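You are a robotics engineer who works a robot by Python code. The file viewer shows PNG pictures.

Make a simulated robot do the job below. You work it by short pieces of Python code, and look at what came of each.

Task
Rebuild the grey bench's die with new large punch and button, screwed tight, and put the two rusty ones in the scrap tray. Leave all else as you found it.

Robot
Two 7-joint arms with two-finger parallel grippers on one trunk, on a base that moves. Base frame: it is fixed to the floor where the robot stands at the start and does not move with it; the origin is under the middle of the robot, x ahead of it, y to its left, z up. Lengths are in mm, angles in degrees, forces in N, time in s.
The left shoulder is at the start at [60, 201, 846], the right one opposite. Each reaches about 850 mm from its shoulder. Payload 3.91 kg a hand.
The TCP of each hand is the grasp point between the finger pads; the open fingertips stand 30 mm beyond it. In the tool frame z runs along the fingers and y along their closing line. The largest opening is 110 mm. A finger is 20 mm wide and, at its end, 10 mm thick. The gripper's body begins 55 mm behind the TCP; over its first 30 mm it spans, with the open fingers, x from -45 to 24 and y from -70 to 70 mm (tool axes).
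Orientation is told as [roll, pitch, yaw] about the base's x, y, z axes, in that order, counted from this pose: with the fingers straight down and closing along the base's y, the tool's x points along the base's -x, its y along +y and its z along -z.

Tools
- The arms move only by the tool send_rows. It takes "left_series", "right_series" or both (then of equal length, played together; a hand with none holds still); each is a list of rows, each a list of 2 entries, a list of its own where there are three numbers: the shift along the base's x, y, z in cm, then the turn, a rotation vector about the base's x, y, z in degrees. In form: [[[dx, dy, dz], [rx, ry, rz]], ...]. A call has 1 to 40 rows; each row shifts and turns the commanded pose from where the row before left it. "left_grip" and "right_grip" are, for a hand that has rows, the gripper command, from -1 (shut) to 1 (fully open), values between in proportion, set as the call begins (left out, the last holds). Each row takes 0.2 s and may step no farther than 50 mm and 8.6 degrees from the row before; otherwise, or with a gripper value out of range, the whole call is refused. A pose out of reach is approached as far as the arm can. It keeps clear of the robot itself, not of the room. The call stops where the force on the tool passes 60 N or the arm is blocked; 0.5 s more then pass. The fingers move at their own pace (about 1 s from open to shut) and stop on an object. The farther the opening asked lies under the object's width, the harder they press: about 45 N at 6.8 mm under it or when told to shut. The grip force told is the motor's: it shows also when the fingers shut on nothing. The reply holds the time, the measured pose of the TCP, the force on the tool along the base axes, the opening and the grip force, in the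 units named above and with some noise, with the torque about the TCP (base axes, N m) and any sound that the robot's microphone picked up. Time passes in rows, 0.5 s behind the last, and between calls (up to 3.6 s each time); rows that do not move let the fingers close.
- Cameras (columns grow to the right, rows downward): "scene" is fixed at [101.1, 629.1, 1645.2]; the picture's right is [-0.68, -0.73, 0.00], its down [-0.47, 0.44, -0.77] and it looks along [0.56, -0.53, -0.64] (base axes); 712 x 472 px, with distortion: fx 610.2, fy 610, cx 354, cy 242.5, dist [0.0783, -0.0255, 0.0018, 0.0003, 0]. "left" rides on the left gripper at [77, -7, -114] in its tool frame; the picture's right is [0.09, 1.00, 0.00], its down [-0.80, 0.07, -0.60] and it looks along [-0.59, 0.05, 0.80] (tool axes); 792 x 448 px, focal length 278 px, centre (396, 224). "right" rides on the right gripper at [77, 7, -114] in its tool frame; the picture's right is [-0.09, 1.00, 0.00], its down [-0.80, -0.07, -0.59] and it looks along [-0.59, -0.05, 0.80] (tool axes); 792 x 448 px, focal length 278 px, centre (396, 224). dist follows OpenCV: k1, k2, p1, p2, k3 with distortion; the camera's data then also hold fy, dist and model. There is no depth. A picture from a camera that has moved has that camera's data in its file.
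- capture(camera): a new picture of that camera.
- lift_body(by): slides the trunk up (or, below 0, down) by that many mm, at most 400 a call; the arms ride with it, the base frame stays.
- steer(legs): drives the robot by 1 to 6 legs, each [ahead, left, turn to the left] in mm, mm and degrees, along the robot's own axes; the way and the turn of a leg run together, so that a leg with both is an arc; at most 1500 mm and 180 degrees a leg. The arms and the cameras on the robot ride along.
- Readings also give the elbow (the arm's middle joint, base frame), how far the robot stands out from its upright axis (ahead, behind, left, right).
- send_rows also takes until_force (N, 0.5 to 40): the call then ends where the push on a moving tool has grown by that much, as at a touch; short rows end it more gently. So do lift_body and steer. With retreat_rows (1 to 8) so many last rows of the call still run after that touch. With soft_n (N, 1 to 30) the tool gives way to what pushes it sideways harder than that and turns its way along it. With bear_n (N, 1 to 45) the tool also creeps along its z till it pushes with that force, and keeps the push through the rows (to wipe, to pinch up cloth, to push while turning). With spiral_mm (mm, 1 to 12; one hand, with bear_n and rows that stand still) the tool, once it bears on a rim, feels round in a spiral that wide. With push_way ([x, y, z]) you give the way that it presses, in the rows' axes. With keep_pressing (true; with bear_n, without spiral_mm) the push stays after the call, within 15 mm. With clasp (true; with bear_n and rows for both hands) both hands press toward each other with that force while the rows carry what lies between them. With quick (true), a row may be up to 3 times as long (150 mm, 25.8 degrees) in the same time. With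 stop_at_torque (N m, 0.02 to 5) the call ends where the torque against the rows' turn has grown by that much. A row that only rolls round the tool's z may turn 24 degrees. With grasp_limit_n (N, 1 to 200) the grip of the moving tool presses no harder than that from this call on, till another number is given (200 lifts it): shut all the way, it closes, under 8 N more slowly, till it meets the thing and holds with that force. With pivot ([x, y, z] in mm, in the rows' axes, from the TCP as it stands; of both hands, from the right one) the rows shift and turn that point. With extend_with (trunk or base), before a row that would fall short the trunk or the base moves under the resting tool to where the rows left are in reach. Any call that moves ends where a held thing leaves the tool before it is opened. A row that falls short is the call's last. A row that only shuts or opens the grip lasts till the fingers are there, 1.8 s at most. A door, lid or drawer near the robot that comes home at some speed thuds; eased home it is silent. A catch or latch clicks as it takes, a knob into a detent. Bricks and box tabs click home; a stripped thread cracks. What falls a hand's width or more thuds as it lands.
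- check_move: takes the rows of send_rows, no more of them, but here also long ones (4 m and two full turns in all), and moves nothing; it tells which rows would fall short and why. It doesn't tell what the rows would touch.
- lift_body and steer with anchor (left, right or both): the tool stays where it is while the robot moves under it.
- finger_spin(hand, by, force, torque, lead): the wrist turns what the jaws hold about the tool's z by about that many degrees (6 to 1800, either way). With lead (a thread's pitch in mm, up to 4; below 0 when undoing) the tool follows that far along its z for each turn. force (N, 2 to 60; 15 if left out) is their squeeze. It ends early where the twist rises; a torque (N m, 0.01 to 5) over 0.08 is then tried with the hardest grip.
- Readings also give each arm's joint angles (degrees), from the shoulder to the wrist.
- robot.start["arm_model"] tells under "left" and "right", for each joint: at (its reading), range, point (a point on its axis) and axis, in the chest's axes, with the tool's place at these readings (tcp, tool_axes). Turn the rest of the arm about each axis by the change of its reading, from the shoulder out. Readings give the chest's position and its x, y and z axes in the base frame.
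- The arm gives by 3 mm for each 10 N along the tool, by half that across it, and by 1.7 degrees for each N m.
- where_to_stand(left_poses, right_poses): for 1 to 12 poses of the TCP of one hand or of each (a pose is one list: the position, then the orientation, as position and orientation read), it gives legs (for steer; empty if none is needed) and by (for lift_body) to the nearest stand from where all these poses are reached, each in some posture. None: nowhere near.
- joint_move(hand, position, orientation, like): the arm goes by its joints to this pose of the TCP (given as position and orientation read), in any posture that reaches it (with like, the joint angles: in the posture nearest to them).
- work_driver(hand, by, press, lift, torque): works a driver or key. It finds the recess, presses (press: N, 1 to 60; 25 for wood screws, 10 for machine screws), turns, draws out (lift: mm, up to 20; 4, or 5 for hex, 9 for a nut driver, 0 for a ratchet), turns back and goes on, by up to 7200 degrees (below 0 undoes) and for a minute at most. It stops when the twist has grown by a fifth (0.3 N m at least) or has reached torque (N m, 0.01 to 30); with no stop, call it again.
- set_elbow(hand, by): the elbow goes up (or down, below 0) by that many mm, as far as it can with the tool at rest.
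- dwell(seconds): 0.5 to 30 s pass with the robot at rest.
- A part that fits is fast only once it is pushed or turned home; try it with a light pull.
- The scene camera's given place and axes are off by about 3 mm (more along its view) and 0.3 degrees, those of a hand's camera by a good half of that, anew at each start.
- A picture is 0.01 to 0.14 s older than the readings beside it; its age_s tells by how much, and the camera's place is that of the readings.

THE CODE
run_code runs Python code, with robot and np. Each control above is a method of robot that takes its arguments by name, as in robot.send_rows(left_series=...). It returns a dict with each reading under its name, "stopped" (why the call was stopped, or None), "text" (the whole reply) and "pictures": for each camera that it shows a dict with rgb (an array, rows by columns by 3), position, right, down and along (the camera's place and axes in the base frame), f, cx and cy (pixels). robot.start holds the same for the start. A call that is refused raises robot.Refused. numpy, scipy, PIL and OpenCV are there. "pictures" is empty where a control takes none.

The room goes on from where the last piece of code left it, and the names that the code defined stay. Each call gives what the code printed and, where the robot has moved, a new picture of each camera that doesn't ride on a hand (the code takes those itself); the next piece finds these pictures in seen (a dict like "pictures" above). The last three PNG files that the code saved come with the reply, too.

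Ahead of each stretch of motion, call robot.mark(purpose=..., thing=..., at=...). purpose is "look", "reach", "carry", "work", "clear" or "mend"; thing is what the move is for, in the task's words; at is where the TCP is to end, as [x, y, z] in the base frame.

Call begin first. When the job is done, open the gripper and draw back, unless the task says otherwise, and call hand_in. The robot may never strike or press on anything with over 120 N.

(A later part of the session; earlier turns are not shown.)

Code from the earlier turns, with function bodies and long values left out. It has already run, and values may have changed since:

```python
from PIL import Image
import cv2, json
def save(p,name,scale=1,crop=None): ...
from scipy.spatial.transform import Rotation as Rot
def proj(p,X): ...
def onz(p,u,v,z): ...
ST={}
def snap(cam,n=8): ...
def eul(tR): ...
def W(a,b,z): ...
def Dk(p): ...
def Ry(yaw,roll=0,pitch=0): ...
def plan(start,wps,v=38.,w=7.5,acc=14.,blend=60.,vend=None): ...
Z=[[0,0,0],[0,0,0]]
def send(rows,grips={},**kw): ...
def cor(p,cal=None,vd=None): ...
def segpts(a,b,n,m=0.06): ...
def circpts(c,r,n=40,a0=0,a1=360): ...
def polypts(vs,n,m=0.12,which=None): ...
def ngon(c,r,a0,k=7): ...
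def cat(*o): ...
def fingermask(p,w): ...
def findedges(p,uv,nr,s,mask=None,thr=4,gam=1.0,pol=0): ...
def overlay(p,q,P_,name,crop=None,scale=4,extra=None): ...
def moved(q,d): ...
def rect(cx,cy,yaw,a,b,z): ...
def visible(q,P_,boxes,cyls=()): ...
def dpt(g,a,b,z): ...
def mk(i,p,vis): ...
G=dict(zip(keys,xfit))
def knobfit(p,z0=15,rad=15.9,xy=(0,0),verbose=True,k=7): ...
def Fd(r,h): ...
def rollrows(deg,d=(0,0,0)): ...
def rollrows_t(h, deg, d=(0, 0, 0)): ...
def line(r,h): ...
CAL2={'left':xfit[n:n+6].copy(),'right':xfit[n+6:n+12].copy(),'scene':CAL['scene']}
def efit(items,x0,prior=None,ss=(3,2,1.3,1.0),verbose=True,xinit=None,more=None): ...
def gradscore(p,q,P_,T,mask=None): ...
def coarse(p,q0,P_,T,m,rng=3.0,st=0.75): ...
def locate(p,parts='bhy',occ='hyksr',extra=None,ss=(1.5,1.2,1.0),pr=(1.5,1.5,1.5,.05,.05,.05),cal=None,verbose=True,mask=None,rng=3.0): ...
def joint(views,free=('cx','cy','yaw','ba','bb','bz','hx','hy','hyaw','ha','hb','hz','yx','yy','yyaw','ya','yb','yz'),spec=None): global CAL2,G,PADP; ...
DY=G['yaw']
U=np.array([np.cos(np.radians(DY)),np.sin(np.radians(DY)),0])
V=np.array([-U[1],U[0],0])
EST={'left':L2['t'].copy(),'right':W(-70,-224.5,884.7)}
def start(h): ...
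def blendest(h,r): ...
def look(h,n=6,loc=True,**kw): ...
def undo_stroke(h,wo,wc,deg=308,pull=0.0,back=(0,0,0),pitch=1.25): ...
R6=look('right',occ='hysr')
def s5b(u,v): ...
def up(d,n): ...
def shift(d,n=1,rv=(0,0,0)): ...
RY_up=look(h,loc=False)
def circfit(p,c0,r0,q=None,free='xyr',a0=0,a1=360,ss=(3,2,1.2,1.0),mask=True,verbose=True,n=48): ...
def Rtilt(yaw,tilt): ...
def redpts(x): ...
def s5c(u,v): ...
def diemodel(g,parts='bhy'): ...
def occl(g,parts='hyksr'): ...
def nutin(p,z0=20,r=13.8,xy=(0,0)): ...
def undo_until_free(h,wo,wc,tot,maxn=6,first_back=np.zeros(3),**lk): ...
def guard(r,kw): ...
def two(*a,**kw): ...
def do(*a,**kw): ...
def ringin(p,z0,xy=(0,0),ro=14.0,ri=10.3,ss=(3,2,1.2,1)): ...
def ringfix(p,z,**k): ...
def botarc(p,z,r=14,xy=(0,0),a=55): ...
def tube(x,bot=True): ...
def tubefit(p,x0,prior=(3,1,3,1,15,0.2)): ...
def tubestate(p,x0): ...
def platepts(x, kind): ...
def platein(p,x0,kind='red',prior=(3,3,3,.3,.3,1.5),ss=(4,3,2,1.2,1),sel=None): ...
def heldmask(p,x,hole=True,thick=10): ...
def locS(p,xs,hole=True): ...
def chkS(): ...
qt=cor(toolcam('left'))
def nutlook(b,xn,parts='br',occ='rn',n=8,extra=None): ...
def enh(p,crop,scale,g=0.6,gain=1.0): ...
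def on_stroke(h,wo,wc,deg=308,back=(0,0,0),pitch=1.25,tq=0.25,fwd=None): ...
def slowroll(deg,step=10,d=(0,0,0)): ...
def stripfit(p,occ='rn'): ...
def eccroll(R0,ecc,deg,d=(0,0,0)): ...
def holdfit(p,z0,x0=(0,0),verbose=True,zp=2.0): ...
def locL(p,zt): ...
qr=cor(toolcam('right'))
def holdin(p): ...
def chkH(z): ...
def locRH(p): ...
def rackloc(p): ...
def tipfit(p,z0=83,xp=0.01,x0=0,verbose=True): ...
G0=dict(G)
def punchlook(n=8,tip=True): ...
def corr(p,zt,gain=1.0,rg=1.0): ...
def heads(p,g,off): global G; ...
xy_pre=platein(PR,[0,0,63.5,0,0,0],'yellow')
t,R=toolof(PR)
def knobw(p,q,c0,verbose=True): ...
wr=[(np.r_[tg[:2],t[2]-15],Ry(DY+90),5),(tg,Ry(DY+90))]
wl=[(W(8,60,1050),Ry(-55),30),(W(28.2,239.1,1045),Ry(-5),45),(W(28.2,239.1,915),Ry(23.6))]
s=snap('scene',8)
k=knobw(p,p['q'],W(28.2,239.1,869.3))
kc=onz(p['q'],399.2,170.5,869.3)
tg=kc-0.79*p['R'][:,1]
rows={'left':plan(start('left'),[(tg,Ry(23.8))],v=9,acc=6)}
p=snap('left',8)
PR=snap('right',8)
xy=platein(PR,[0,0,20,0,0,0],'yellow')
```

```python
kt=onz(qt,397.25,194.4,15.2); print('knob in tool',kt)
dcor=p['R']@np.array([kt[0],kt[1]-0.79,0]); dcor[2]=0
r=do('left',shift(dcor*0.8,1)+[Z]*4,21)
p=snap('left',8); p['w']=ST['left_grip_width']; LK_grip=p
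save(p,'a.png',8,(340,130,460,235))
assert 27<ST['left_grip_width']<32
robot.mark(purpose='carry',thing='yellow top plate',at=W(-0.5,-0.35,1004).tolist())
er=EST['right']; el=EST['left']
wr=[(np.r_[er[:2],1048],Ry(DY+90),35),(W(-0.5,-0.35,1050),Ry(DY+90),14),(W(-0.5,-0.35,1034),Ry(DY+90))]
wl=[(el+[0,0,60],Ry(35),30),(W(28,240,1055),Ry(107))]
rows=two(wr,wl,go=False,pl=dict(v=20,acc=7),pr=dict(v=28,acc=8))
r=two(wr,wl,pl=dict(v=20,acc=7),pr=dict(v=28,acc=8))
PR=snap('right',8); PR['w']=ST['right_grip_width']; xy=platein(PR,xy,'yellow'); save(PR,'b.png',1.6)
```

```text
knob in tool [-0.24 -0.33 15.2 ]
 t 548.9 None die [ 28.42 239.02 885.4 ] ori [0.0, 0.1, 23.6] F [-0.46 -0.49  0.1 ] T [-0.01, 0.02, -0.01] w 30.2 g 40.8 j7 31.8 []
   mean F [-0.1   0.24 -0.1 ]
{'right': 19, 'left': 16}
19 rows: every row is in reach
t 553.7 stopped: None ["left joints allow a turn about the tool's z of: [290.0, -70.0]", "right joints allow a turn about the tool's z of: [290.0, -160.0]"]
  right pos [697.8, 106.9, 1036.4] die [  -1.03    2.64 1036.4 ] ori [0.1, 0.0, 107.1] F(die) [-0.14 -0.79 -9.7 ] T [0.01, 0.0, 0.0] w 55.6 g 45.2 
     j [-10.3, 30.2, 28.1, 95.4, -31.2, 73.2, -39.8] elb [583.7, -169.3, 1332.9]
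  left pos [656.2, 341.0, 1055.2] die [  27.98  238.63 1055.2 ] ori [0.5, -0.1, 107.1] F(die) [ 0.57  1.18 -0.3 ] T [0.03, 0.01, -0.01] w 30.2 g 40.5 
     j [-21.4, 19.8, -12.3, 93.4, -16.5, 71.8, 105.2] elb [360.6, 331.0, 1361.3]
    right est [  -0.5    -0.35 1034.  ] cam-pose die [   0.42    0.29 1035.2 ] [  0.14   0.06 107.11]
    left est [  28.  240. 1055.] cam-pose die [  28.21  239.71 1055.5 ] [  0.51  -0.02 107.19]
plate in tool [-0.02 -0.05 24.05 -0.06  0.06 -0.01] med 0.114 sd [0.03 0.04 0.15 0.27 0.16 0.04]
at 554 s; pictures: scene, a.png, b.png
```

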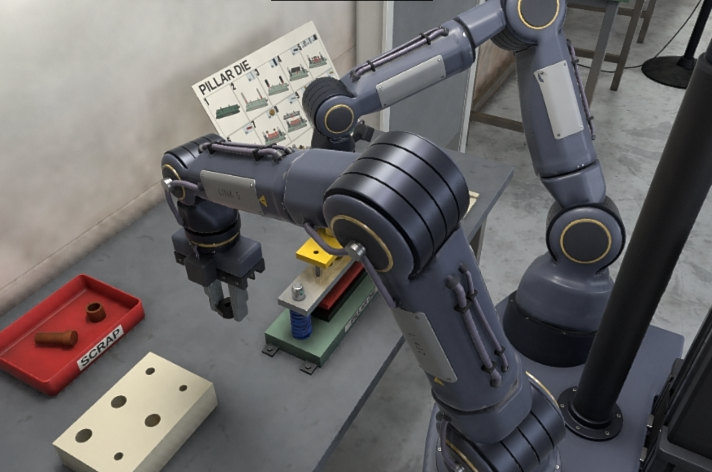

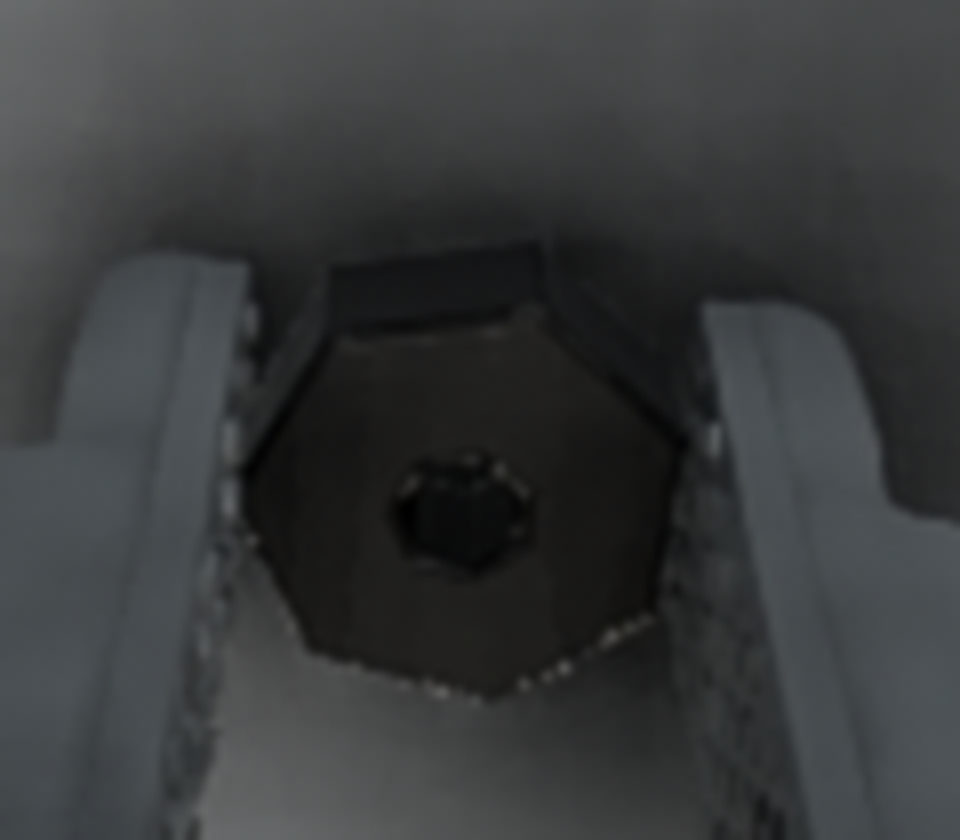

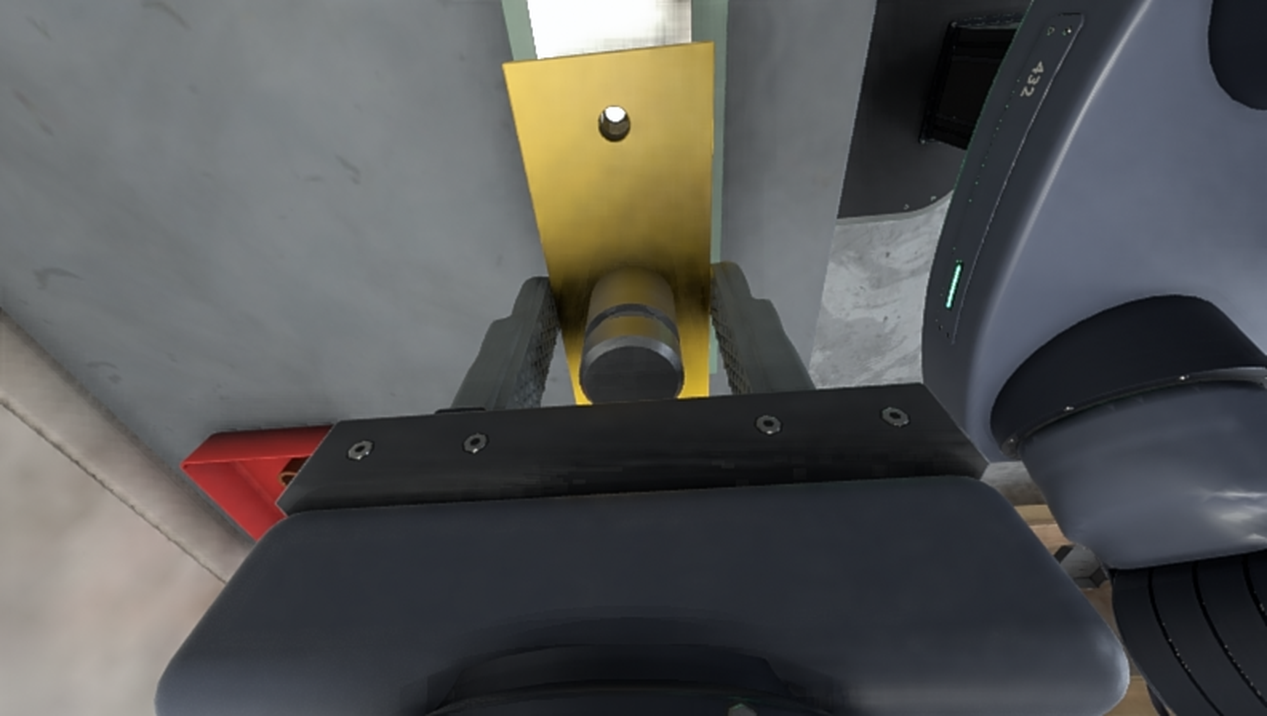

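```python
def locY(xy0,n=8):
    p=snap('right',n); p['w']=ST['right_grip_width']; x=platein(p,xy0,'yellow')
    m=heldmask(p,x,True,12)
    B=np.r_[circpts([0,0,x[2]],15,24)[0],circpts([0,0,x[2]-44],15,24)[0]]; cv2.fillConvexPoly(m,cv2.convexHull(np.round(proj(qr,B)-0.5).astype(np.int32)),1)
    st=W(-0.52,-58.35,995.5)
    if EST['right'][2]-x[2]<1000:
        uvc=proj(cor(p,CAL2),np.array([st]))[0]; cv2.circle(m,(int(uvc[0]),int(uvc[1])),13,0,-1)
    locate(p,parts='bh',occ='h',extra=circpts(st,3.3,24),mask=m,rng=3.0); EST['right']=p['t'].copy()
    R_=p['R']@Rot.from_rotvec(np.radians(x[3:6]*[0,0,1])).as_matrix(); c=p['t']+p['R']@x[:3]
    print('plate top centre',Dk(c),'hole R',Dk(c+R_@[58,0,12]),'hole L',Dk(c+R_@[-58,0,12]),'yaw',eul(R_)[2]-DY-90)
    p['x']=x; p['c']=c; return p
PR=locY(xy)
overlay(PR,PR['q'],np.r_[PR['used'],circpts(W(-0.52,-58.35,995.5),3.3,24)[0]],'a.png',(300,0,480,130),8)
RY_up['w']=55.6; platein(RY_up,[0,0,20,0,0,0],'yellow')
p=snap('left',8); save(p,'b.png',8,(340,130,460,235))
```

```text
plate in tool [-0.02 -0.06 24.04 -0.16  0.05 -0.01] med 0.106 sd [0.03 0.04 0.15 0.27 0.16 0.04]
located n 53 med 0.107 d [-1.2   0.5   1.35  0.   -0.06 -0.02] sd [0.09 0.08 0.27] tool die [  -0.58    1.12 1036.55] [  0.09   0.08 107.09]
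plate top centre [  -0.56    1.11 1012.51] hole R [  -0.55  -56.9  1000.59] hole L [  -0.59   59.1  1000.44] yaw 0.019492809126646193
plate in tool [-0.26 -0.02 19.51  0.08  0.14 -0.  ] med 0.106 sd [0.03 0.04 0.15 0.27 0.16 0.04]
at 554 s; pictures: a.png, b.png
```

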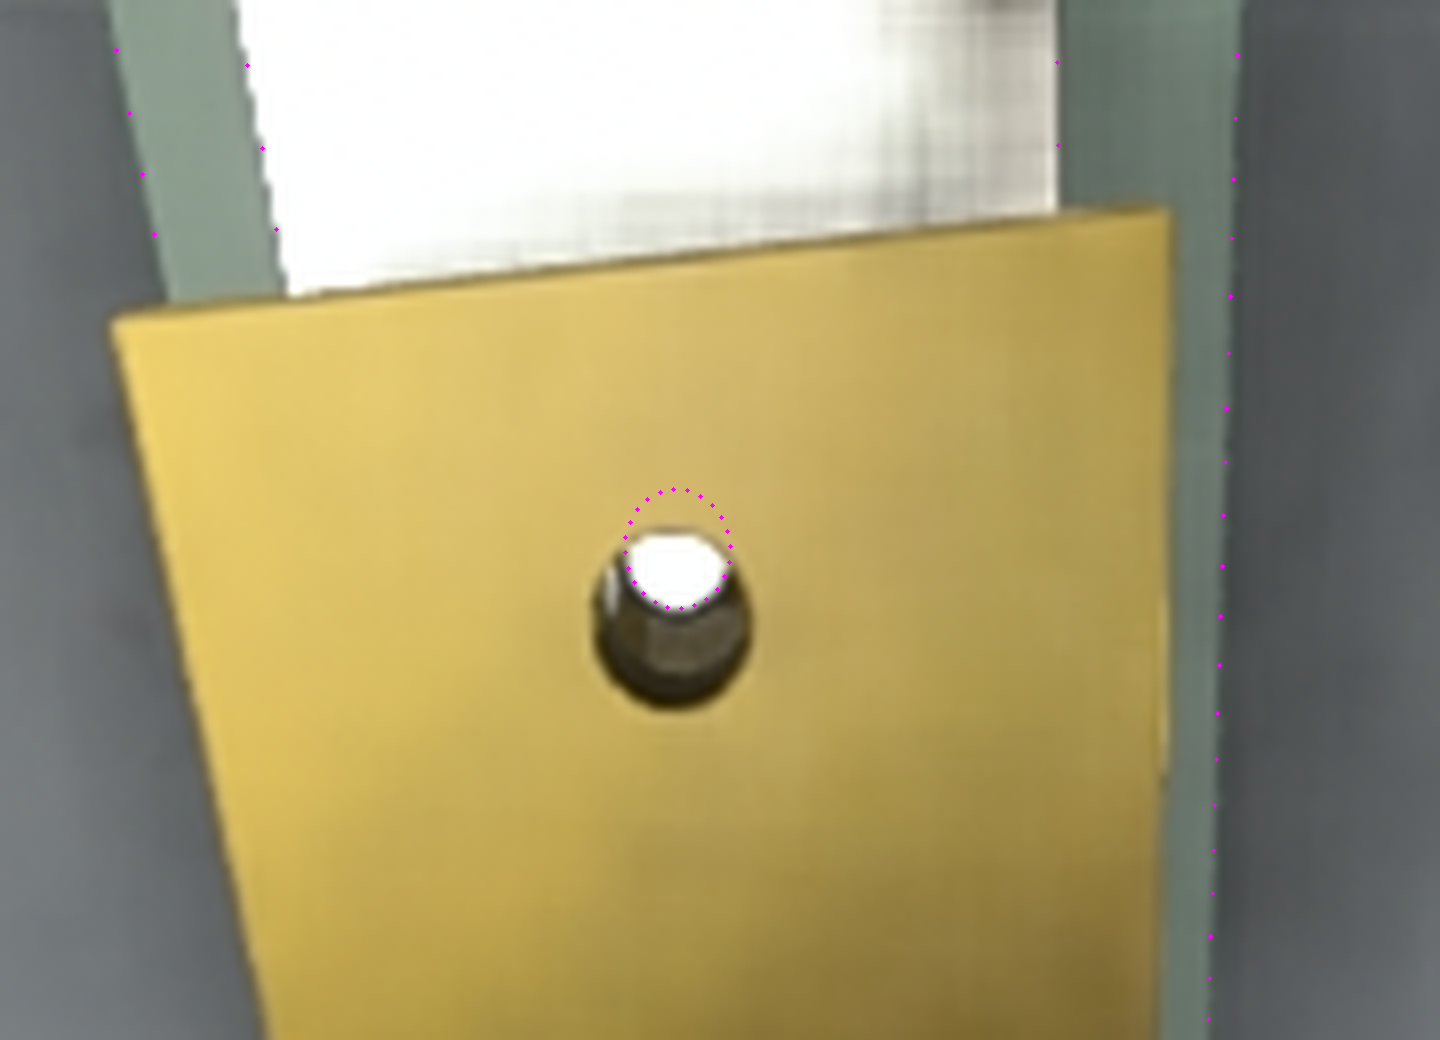

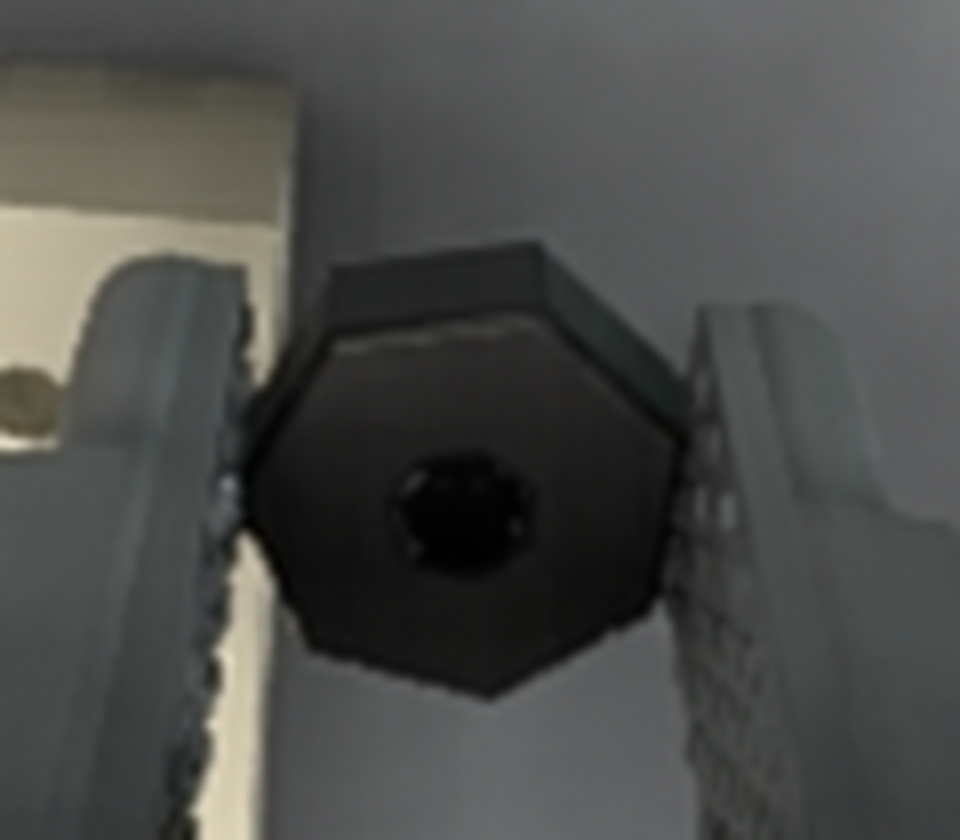

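```python
h='right'
r=do(h,shift(-1.35*V+np.array([0,0,-3]),2))
PR=locY(PR['x'],6)
```

```text
t 554.4 None die [  -0.76   -0.58 1030.8 ] ori [0.2, 0.0, 107.1] F [ 0.76 -0.24 -9.8 ] T [0.0, 0.04, -0.04] w 55.6 g 44.8 j7 -39.8 []
plate in tool [-0.02 -0.03 23.92 -0.14  0.14  0.03] med 0.106 sd [0.03 0.04 0.15 0.26 0.16 0.04]
located n 60 med 0.106 d [-0.57 -0.43  1.33  0.   -0.05 -0.02] sd [0.08 0.07 0.23] tool die [  -1.07   -0.05 1032.54] [  0.06   0.22 107.03]
plate top centre [  -1.06   -0.12 1008.63] hole R [ -1.17 -58.17 996.84] hole L [ -0.98  57.83 996.41] yaw -0.09040347081014488
at 554 s; pictures: scene
```

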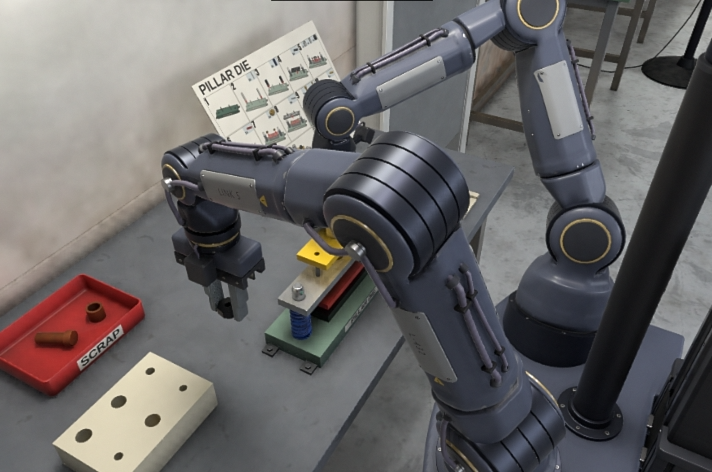

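```python
r=do(h,shift(0.4*U-0.1*V+np.array([0,0,-0.5]),1)+up(-4,3)+up(-18,6)+up(-6,5),until_force=9)
PR=locY(PR['x'],8)
save(PR,'a.png',1.6)
```

```text
t 558.1 stopped in row 15 (right hand): the force on the tool changed by as much as was asked; the commanded pose now lies on the row's line, as far along as the tool got die [  -1.57    0.2  1007.8 ] ori [0.2, 0.0, 107.1] F [ 0.29 -0.09 -9.  ] T [-0.04, -0.01, 0.03] w 55.6 g 45.0 j7 -38.9 []
plate in tool [-0.03 -0.09 23.97 -0.08  0.25  0.01] med 0.142 sd [0.03 0.04 0.15 0.27 0.16 0.04]
located n 55 med 0.092 d [-0.2   0.5   1.52  0.01 -0.04 -0.01] sd [0.07 0.06 0.22] tool die [  -0.69   -0.43 1009.06] [  0.09   0.19 107.06]
plate top centre [ -0.63  -0.48 985.1 ] hole R [ -0.68 -58.52 973.28] hole L [ -0.62  57.48 972.91] yaw -0.0317076202204305
at 558 s; pictures: scene, a.png
```

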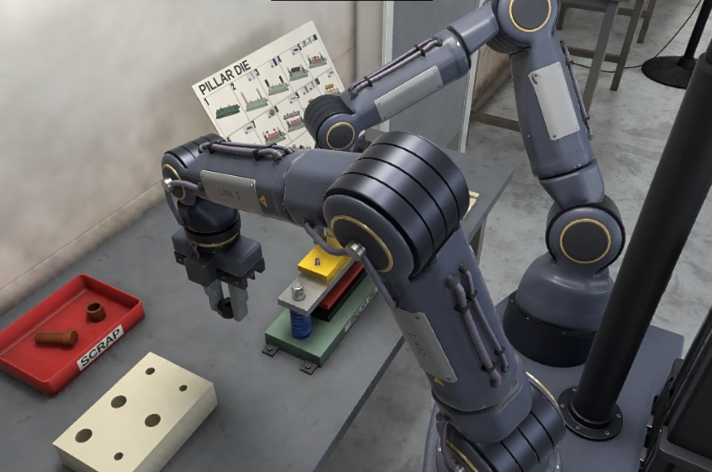

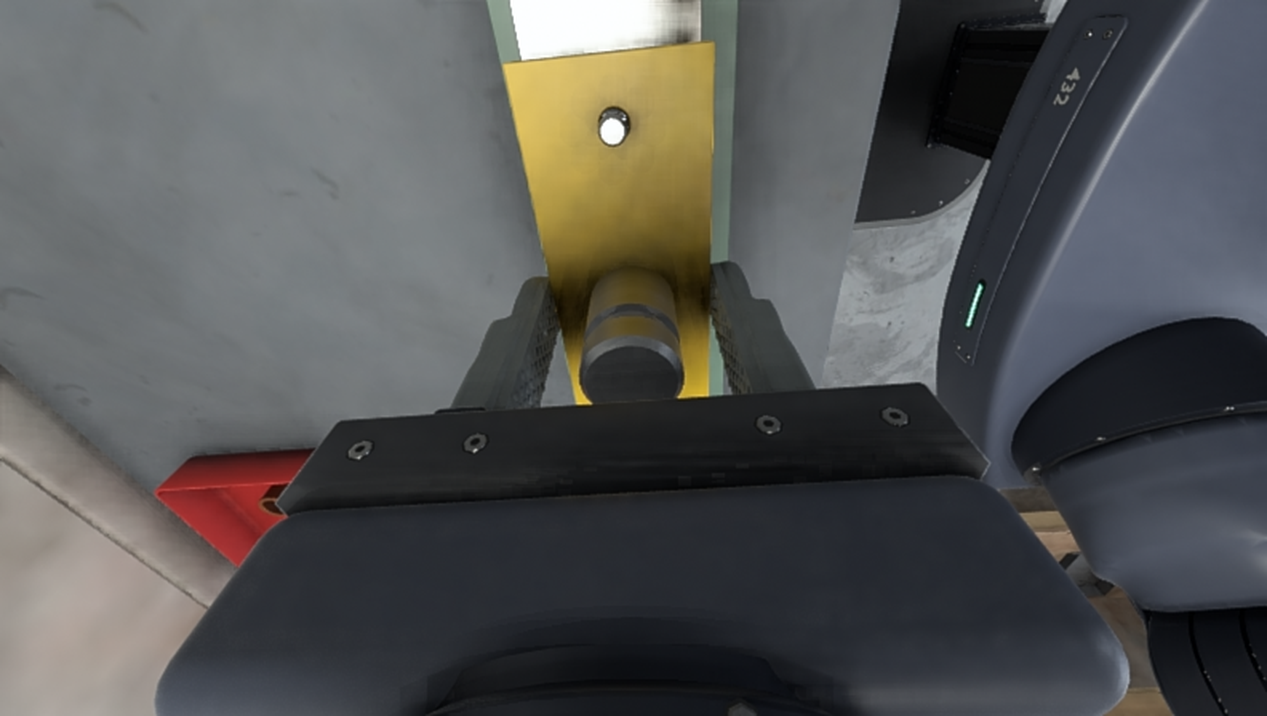

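```python
r=do(h,up(-2.5,2))
PR=locY(PR['x'],6)
robot.mark(purpose='clear',thing='yellow top plate',at=W(-0.6,-0.4,1068).tolist())
r=do(h,[Z]*2+up(8,1)+up(42,2)+up(11,1),70)
PR=snap('right',10); PR['w']=ST['right_grip_width']; RY_done=PR
def yfit(p,g,off):
    global G
    Gs=G; G=g; pc=dict(p)
    locate(pc,parts='bh',occ='hysr',extra=circpts(W(off[0],-58+off[1],995.5),3.3,24),rng=3.0)
    def geo(x):
        R_=Rot.from_euler('z',DY+x[3],degrees=True).as_matrix()@Rot.from_euler('xy',x[4:6],degrees=True).as_matrix()
        P_,T=polypts([np.array(v,float) for v in([-G['ya'],-G['yb'],0],[G['ya'],-G['yb'],0],[G['ya'],G['yb'],0],[-G['ya'],G['yb'],0])],[16,40,16,40],0.03)
        return W(*x[:3])+P_@R_.T,T@R_.T
    x=efit([(pc,lambda x:(pc['q'],*geo(x)),fingermask(pc,pc['w']))],[*off,984.3,0,0,0],[2,2,3,0.5,1,0.1],ss=(2,1.2,1))
    G=Gs; return pc
a=yfit(R6,G0,(0,0)); b=yfit(PR,G,(-0.52,-0.35)); EST['right']=b['t'].copy()
c=(320,0,470,240)
Image.fromarray(np.hstack([enh(R6,c,5,0.9),enh(PR,c,5,0.9)])).save('a.png')
```

```text
t 558.6 None die [  -1.8     0.47 1007.8 ] ori [0.0, 0.0, 107.1] F [-0.77  0.55 -1.5 ] T [0.0, -0.06, 0.01] w 55.6 g 45.5 j7 -38.7 []
plate in tool [-0.01 -0.09 24.   -0.03  0.28  0.02] med 0.125 sd [0.03 0.04 0.15 0.27 0.16 0.04]
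located n 57 med 0.104 d [-1.31 -1.19  0.67  0.01 -0.05 -0.02] sd [0.06 0.06 0.21] tool die [  -0.89   -0.37 1008.98] [ -0.06   0.07 107.06]
plate top centre [ -0.78  -0.39 984.98] hole R [ -0.81 -58.41 973.05] hole L [ -0.72  57.59 972.9 ] yaw -0.045546320354290515
 t 561.1 None die [  -1.89    0.19 1068.4 ] ori [0.0, -0.1, 107.1] F [-0.13  0.25 -0.1 ] T [-0.03, 0.0, -0.01] w 69.7 g 0.0 j7 -41.3 []
located n 132 med 0.114 d [-0.56 -0.15  1.48 -0.02 -0.08 -0.08] sd [0.08 0.09 0.17] tool die [   0.61    0.82 1069.48] [  0.03  -0.11 107.09]
efit n [112] med 0.077 x [ -0.03  -0.19 984.79   0.05   0.7   -0.01] sd [0.02 0.04 0.14 0.03 0.12 0.1 ]
located n 133 med 0.123 d [-2.04  0.23  2.39 -0.05 -0.05  0.02] sd [0.08 0.08 0.18] tool die [  -1.11   -0.16 1067.89] [ -0.07  -0.02 107.03]
efit n [112] med 0.089 x [ -0.5   -0.35 984.63  -0.01   0.81  -0.01] sd [0.03 0.04 0.14 0.03 0.12 0.1 ]
at 561 s; pictures: scene, a.png
```

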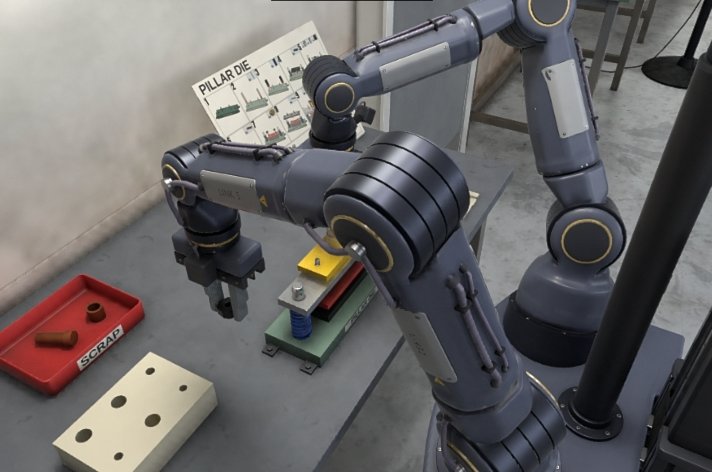

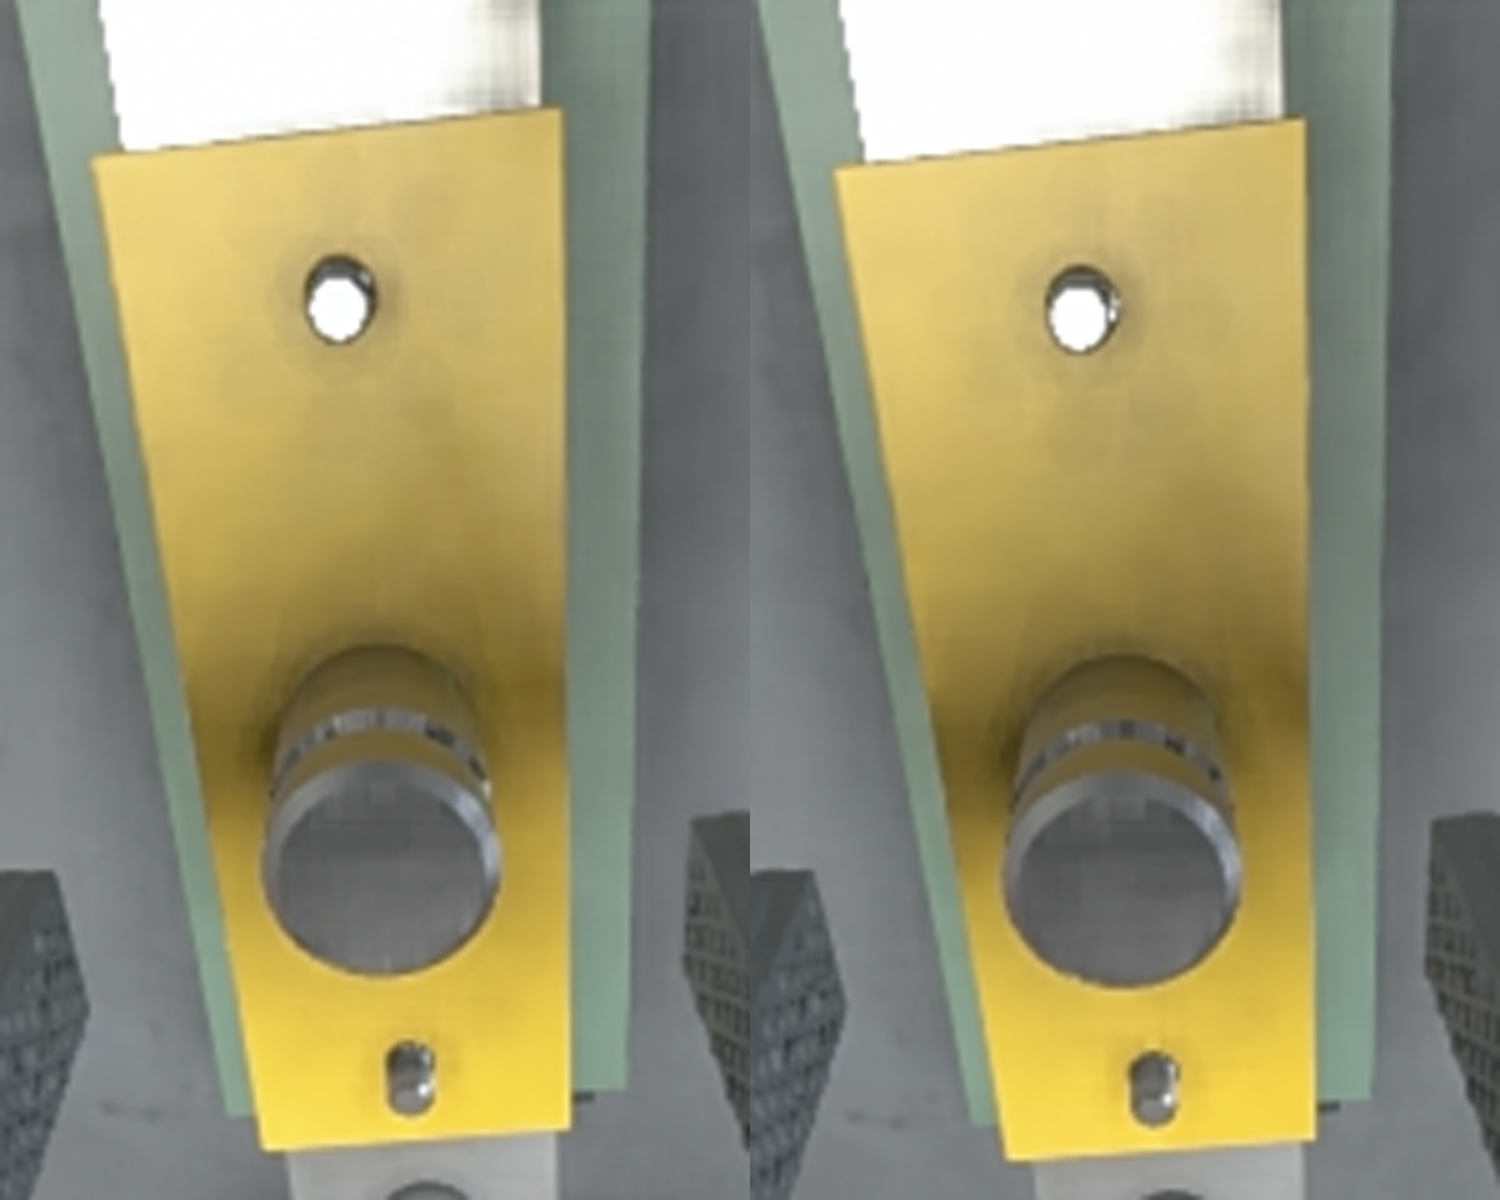

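```python
G['yx'],G['yy']=G['hx'],G['hy']
SL=W(-0.52,57.65,995.5); SR=W(-0.52,-58.35,995.5)
robot.mark(purpose='carry',thing='knob',at=(SL+[0,0,29]).tolist())
wr=[(W(-67.5,-223.9,1055),Ry(105.3),50),(W(-67.5,-223.9,915),Ry(105.3))]
wl=[(SL+[0,0,56],Ry(121),14),(SL+[0,0,41],Ry(123))]
rows=two(wr,wl,go=False,pl=dict(v=20,acc=7),pr=dict(v=32),dl=2)
r=two(wr,wl,gr=44,pl=dict(v=20,acc=7),pr=dict(v=32),dl=2)
def borefit(p,q,x0,verbose=False):
    # heptagonal outline, top face and the lower edge on the camera's side
    def geo(x):
        A=polypts(ngon(x[:3],15.9+x[4],x[3],7),10); B=polypts(ngon(x[:3]+[0,0,10],16.0,x[3],7),10)
        return A
    return efit([(p,lambda x:(q,*geo(x)),fingermask(p,p['w']-1))],x0,[2,2,0.01,5,0.3],ss=(2,1.2,1),verbose=verbose)
def knoblook(h,xk,n=8):
    q=qt if h=='left' else qr
    p=snap(h,n); p['w']=ST[h+'_grip_width']
    m=np.zeros((448,792),np.uint8)
    B=np.r_[circpts(xk[:3],17,24)[0],circpts(xk[:3]+[0,0,12],17,24)[0],circpts(xk[:3]+[0,0,20],10,24)[0]]
    cv2.fillConvexPoly(m,cv2.convexHull(np.round(proj(q,B)-0.5).astype(np.int32)),1)
    locate(p,parts='bhy',occ='hysr',mask=m,rng=3.75); EST[h]=p['t'].copy()
    print('knob top',Dk(p['t']+p['R']@xk[:3]),'bottom',Dk(p['t']+p['R']@(xk[:3]+[0,0,20])))
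    return p
p=snap('left',10); p['w']=ST['left_grip_width']
xk=borefit(p,qt,[0,0.5,15.2,-90,0],True)
xb=efit([(p,lambda x:(qt,*circpts(x[:3],x[3],28)),None)],[0,0.5,15.2,4.7],[2,2,0.01,0.5],ss=(2,1.2,1))
xkL=xk.copy(); p=knoblook('left',xkL)
overlay(p,qt,np.r_[polypts(ngon(xk[:3],15.9+xk[4],xk[3],7),10)[0],circpts(xb[:3],xb[3],28)[0]],'a.png',(340,130,460,235),8)
overlay(p,p['q'],p['used'],'b.png',None,1.6)
```

```text
{'right': 14, 'left': 15}
15 rows: every row is in reach
t 565.3 stopped: None ["left joints allow a turn about the tool's z of: [350.0, -90.0]", "right joints allow a turn about the tool's z of: [330.0, -110.0]"]
  right pos [701.0, -128.8, 912.0] die [ -67.22 -223.6   912.  ] ori [-0.3, 0.1, 105.7] F(die) [-1.69  0.62  0.3 ] T [-0.04, 0.02, 0.03] w 43.8 g 0.1 
     j [18.0, 15.8, 11.7, 123.7, -34.8, 43.5, -69.0] elb [524.7, -256.2, 1344.0]
  left pos [682.4, 157.3, 1035.8] die [  -0.94   55.34 1035.8 ] ori [0.1, -0.2, 122.9] F(die) [-0.48  0.15  0.7 ] T [-0.02, -0.03, 0.02] w 30.2 g 40.7 
     j [-41.1, 31.9, -9.6, 91.7, -12.7, 68.4, 143.9] elb [411.7, 262.5, 1357.7]
    right est [ -67.5 -223.9  915. ] cam-pose die [ -65.67 -225.2   912.63] [ -0.31   0.15 105.71]
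    left est [  -0.52   57.65 1036.5 ] cam-pose die [  -1.25   56.48 1036.3 ] [  0.08  -0.14 122.88]
efit n [46] med 0.099 x [  0.2   -0.04  15.2  -89.56  -0.16] sd [0.03 0.04 0.01 0.48 0.03]
efit n [28] med 0.212 x [-0.05  0.48 15.2   4.72] sd [0.07 0.06 0.01 0.04]
located n 77 med 0.107 d [ 2.13 -0.99  0.08 -0.01  0.01  0.1 ] sd [0.11 0.25 0.16] tool die [   0.5    54.9  1036.38] [  0.1   -0.14 122.98]
knob top [   0.56   54.75 1021.17] bottom [   0.51   54.79 1001.17]
at 565 s; pictures: scene, a.png, b.png
```

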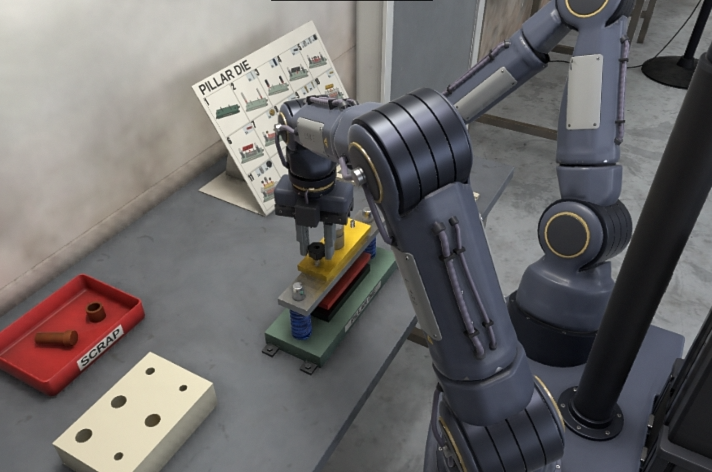

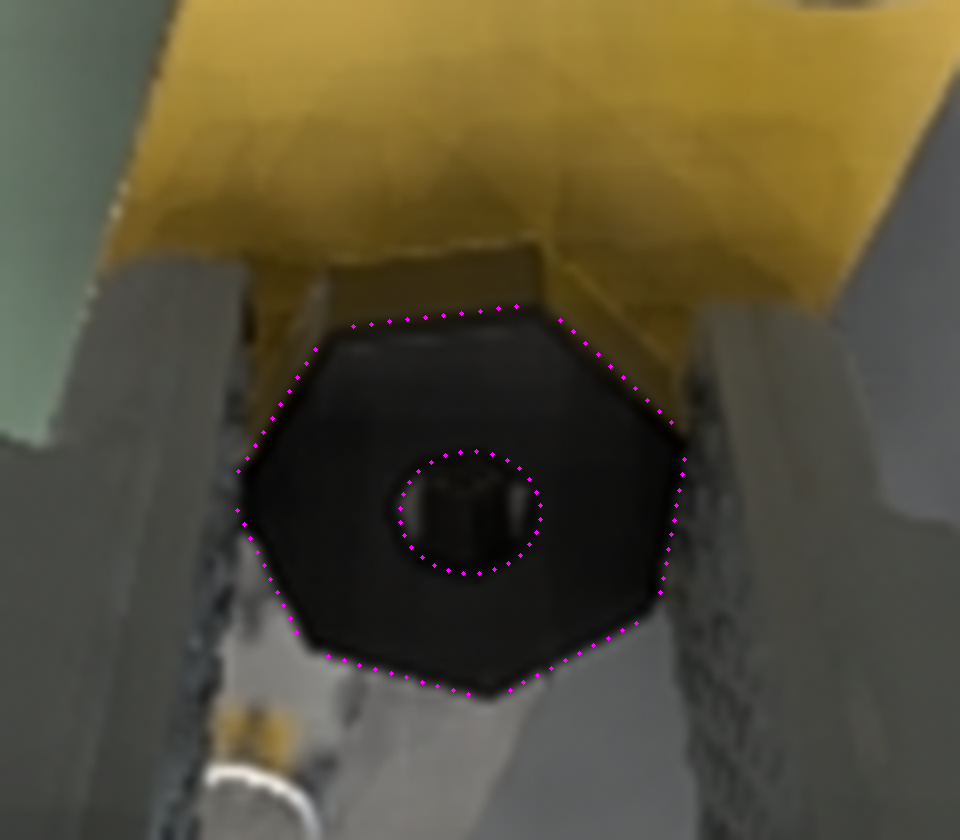

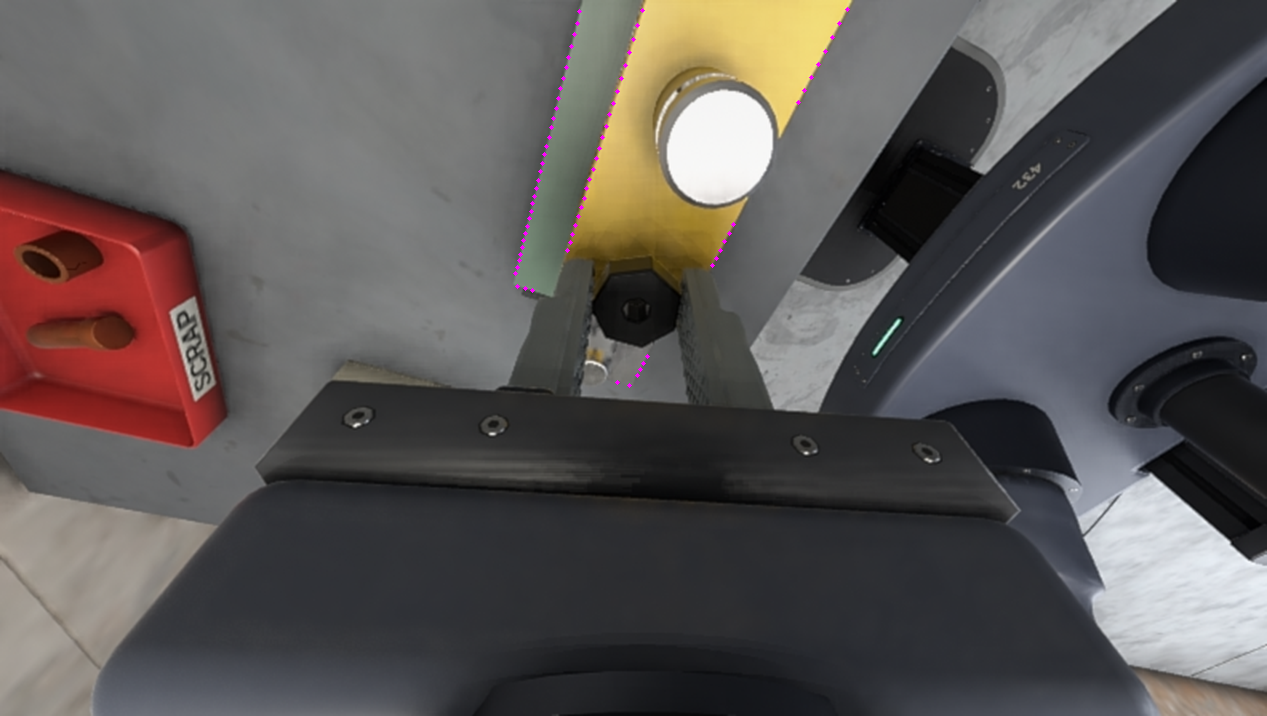

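```python
for pp,g,off in ((a,G0,(0,0)),(b,G,(-0.52,-0.35))):
    circfit(pp,W(*off,1027.5),12.6,free='xyr',ss=(2,1.2,1))
circfit(p,W(-0.52,-0.35,1027.5),12.6,free='xyr',ss=(4,3,2,1.2,1))
circfit(p,W(0,115,984),7.3,free='xyr',ss=(3,2,1.2,1))
for k in ('L2','L3'):
    pp=globals()[k]; print(k,eul(pp['R'])); 
    try: circfit(pp,W(0,0,1027.5),12.6,free='xyr',ss=(2,1.2,1))
    except Exception as e: print(e)
overlay(p,p['q'],np.r_[circpts(W(-0.52,-0.35,1027.5),12.6,40)[0],circpts(W(0,115,984),7.3,20)[0]],'a.png',(310,20,510,260),5)
overlay(b,b['q'],circpts(W(-0.52,-0.35,1027.5),12.6,40)[0],'b.png',(350,120,440,210),10)
```

```text
circle [   0.03    2.32 1027.5 ] r 13.61 n 47 med 0.17 sd [0.06 0.05 0.   0.04]
circle [  -0.31    2.06 1027.5 ] r 13.57 n 47 med 0.22 sd [0.06 0.05 0.   0.04]
circle [  -1.06    0.15 1027.5 ] r 13.45 n 48 med 0.06 sd [0.02 0.02 0.   0.02]
circle [ -0.51 115.46 984.  ] r 7.41 n 26 med 0.08 sd [0.14 0.11 0.   0.12]
L2 [  0.14  -0.46 175.14]
circle [  -0.97   -0.28 1027.5 ] r 13.27 n 48 med 0.05 sd [0.03 0.03 0.   0.02]
L3 [ -0.01   0.21 175.1 ]
circle [  -1.65   -0.44 1027.5 ] r 13.35 n 48 med 0.12 sd [0.04 0.03 0.   0.03]
at 565 s; pictures: a.png, b.png
```

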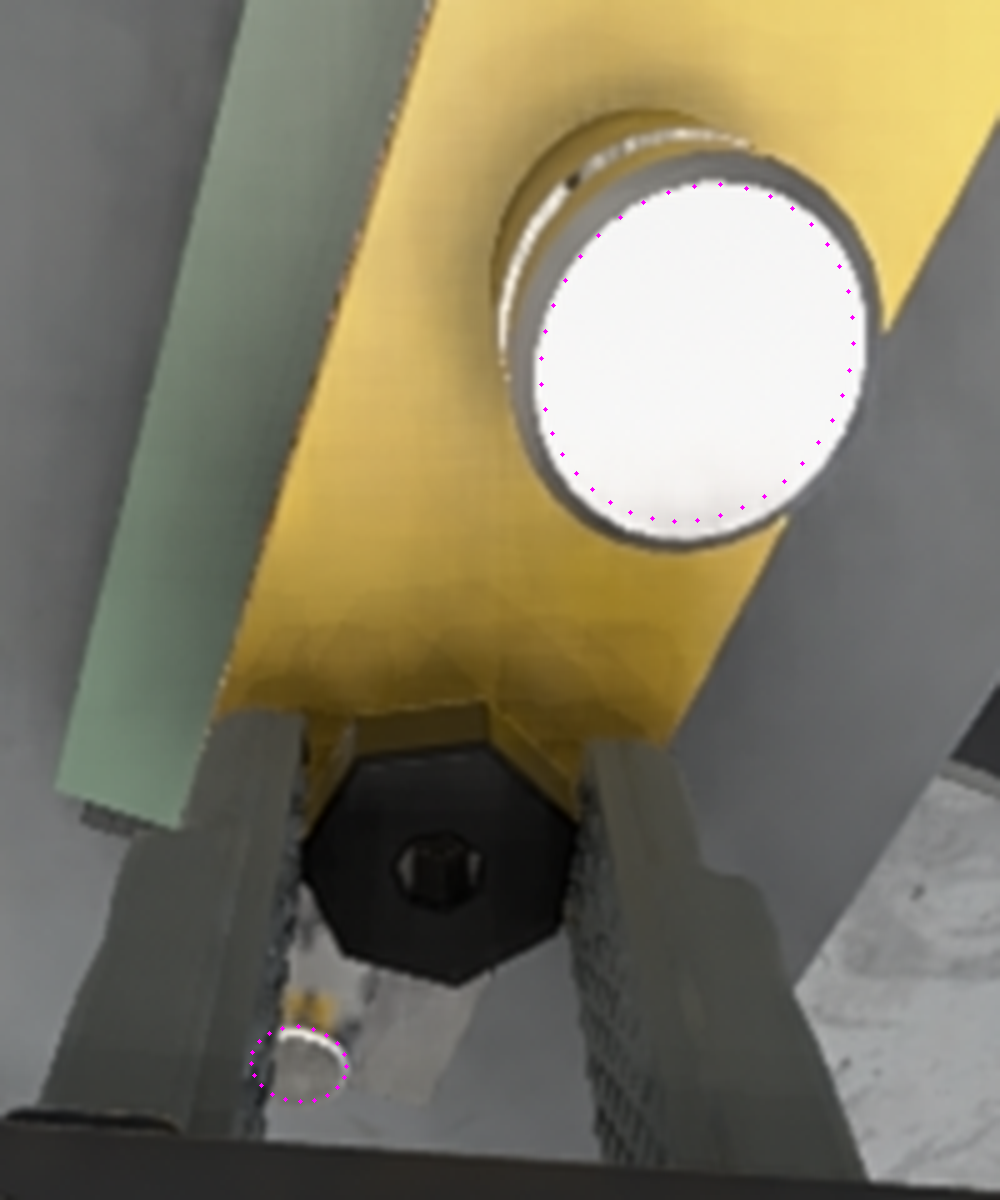

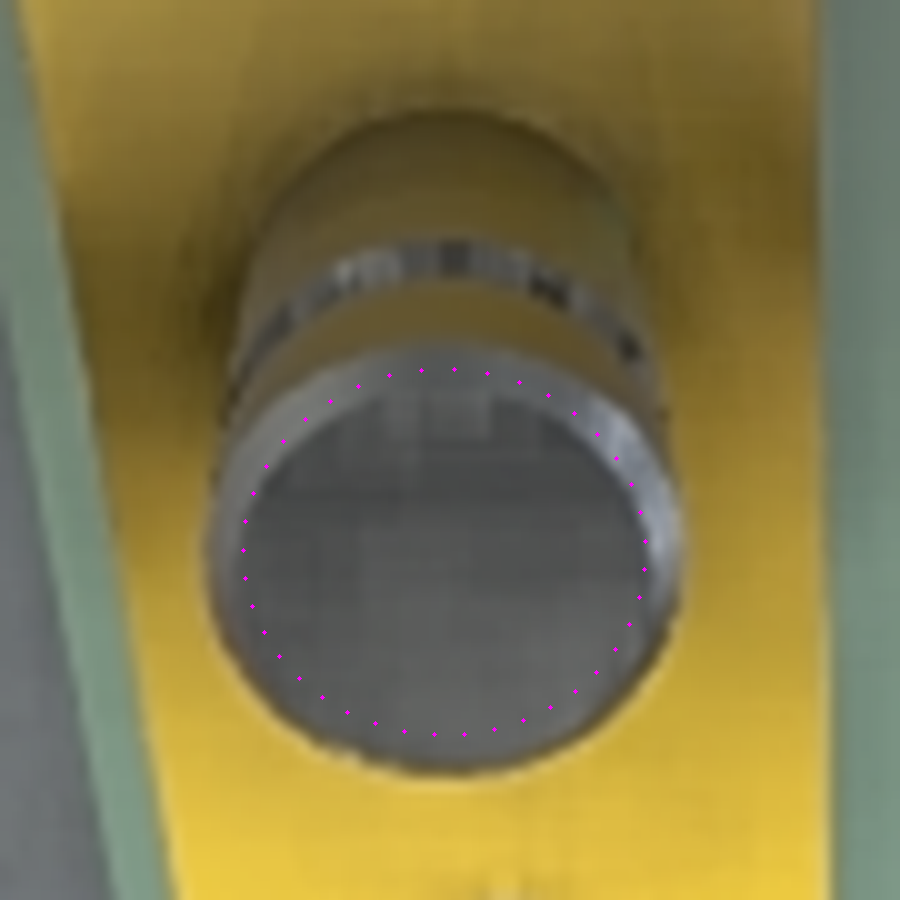

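```python
def knoblook(h,xk,n=8):
    q=qt if h=='left' else qr
    p=snap(h,n); p['w']=ST[h+'_grip_width']
    m=np.zeros((448,792),np.uint8)
    B=np.r_[circpts(xk[:3],17,24)[0],circpts(xk[:3]+[0,0,12],17,24)[0],circpts(xk[:3]+[0,0,20],10,24)[0]]
    cv2.fillConvexPoly(m,cv2.convexHull(np.round(proj(q,B)-0.5).astype(np.int32)),1)
    locate(p,parts='bhy',occ='hysr',mask=m,rng=3.75,extra=circpts(W(-0.52,-0.35,1029.6),13.2,30)); EST[h]=p['t'].copy()
    print('knob top',Dk(p['t']+p['R']@xk[:3]),'bottom',Dk(p['t']+p['R']@(xk[:3]+[0,0,20])))
    return p
h='left'; xkL=np.array([0.1,0.1,15.2])
p=knoblook(h,xkL)
d=SL+[0,0,2.5]-(p['t']+p['R']@(xkL+[0,0,20])); d[:2]*=0.9
r=do(h,shift(d,2))
p=knoblook(h,xkL)
```

```text
located n 107 med 0.103 d [ 2.2  -1.21  0.02  0.02  0.02  0.1 ] sd [0.05 0.03 0.11] tool die [   0.5    54.68 1036.32] [  0.09  -0.16 122.97]
knob top [   0.4    54.59 1021.12] bottom [   0.35   54.64 1001.12]
 t 566.0 None die [  -1.25   58.78 1033.  ] ori [0.2, -0.2, 122.9] F [-0.88 -0.15 -0.2 ] T [-0.01, -0.01, 0.01] w 30.2 g 40.7 j7 143.7 []
located n 107 med 0.091 d [ 0.99 -0.38  0.28  0.05 -0.03  0.06] sd [0.04 0.03 0.1 ] tool die [  -0.77   58.17 1033.53] [  0.13  -0.12 123.03]
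knob top [  -0.88   58.07 1018.33] bottom [ -0.93  58.1  998.33]
at 566 s; pictures: scene
```

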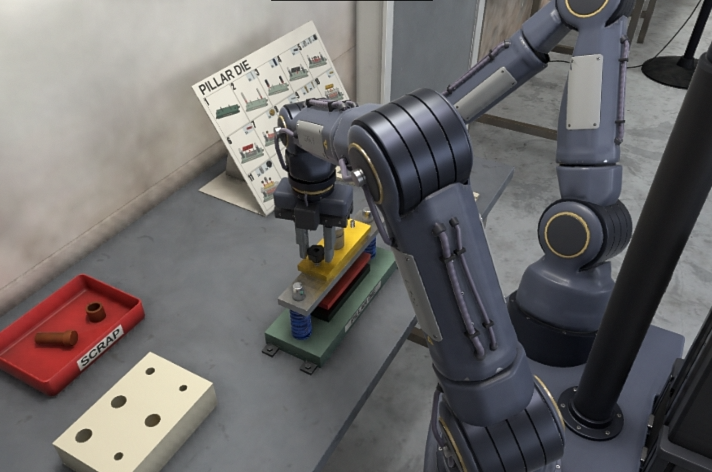

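```python
r=do(h,shift(0.3*U-0.3*V+np.array([0,0,-1]),1)+up(-11,10),until_force=5)
p=knoblook(h,xkL)
xk=borefit(p,qt,[0,0,15.2,-90,0],True)
save(p,'a.png',8,(340,130,460,235))
```

```text
t 568.1 stopped in row 8 (left hand): the force on the tool changed by as much as was asked; the commanded pose now lies on the row's line, as far along as the tool got die [  -0.35   58.3  1026.3 ] ori [0.1, 0.0, 122.8] F [ 0.34 -2.3  -0.4 ] T [-0.06, -0.07, 0.0] w 30.2 g 41.0 j7 143.6 []
located n 105 med 0.093 d [ 1.43 -0.76 -0.08  0.03 -0.1   0.04] sd [0.04 0.03 0.1 ] tool die [   0.06   56.59 1026.67] [  0.14  -0.06 122.92]
knob top [  -0.05   56.47 1011.47] bottom [ -0.11  56.48 991.47]
efit n [46] med 0.087 x [  0.31  -0.04  15.2  -89.54  -0.17] sd [0.03 0.04 0.01 0.45 0.03]
at 568 s; pictures: scene, a.png
```

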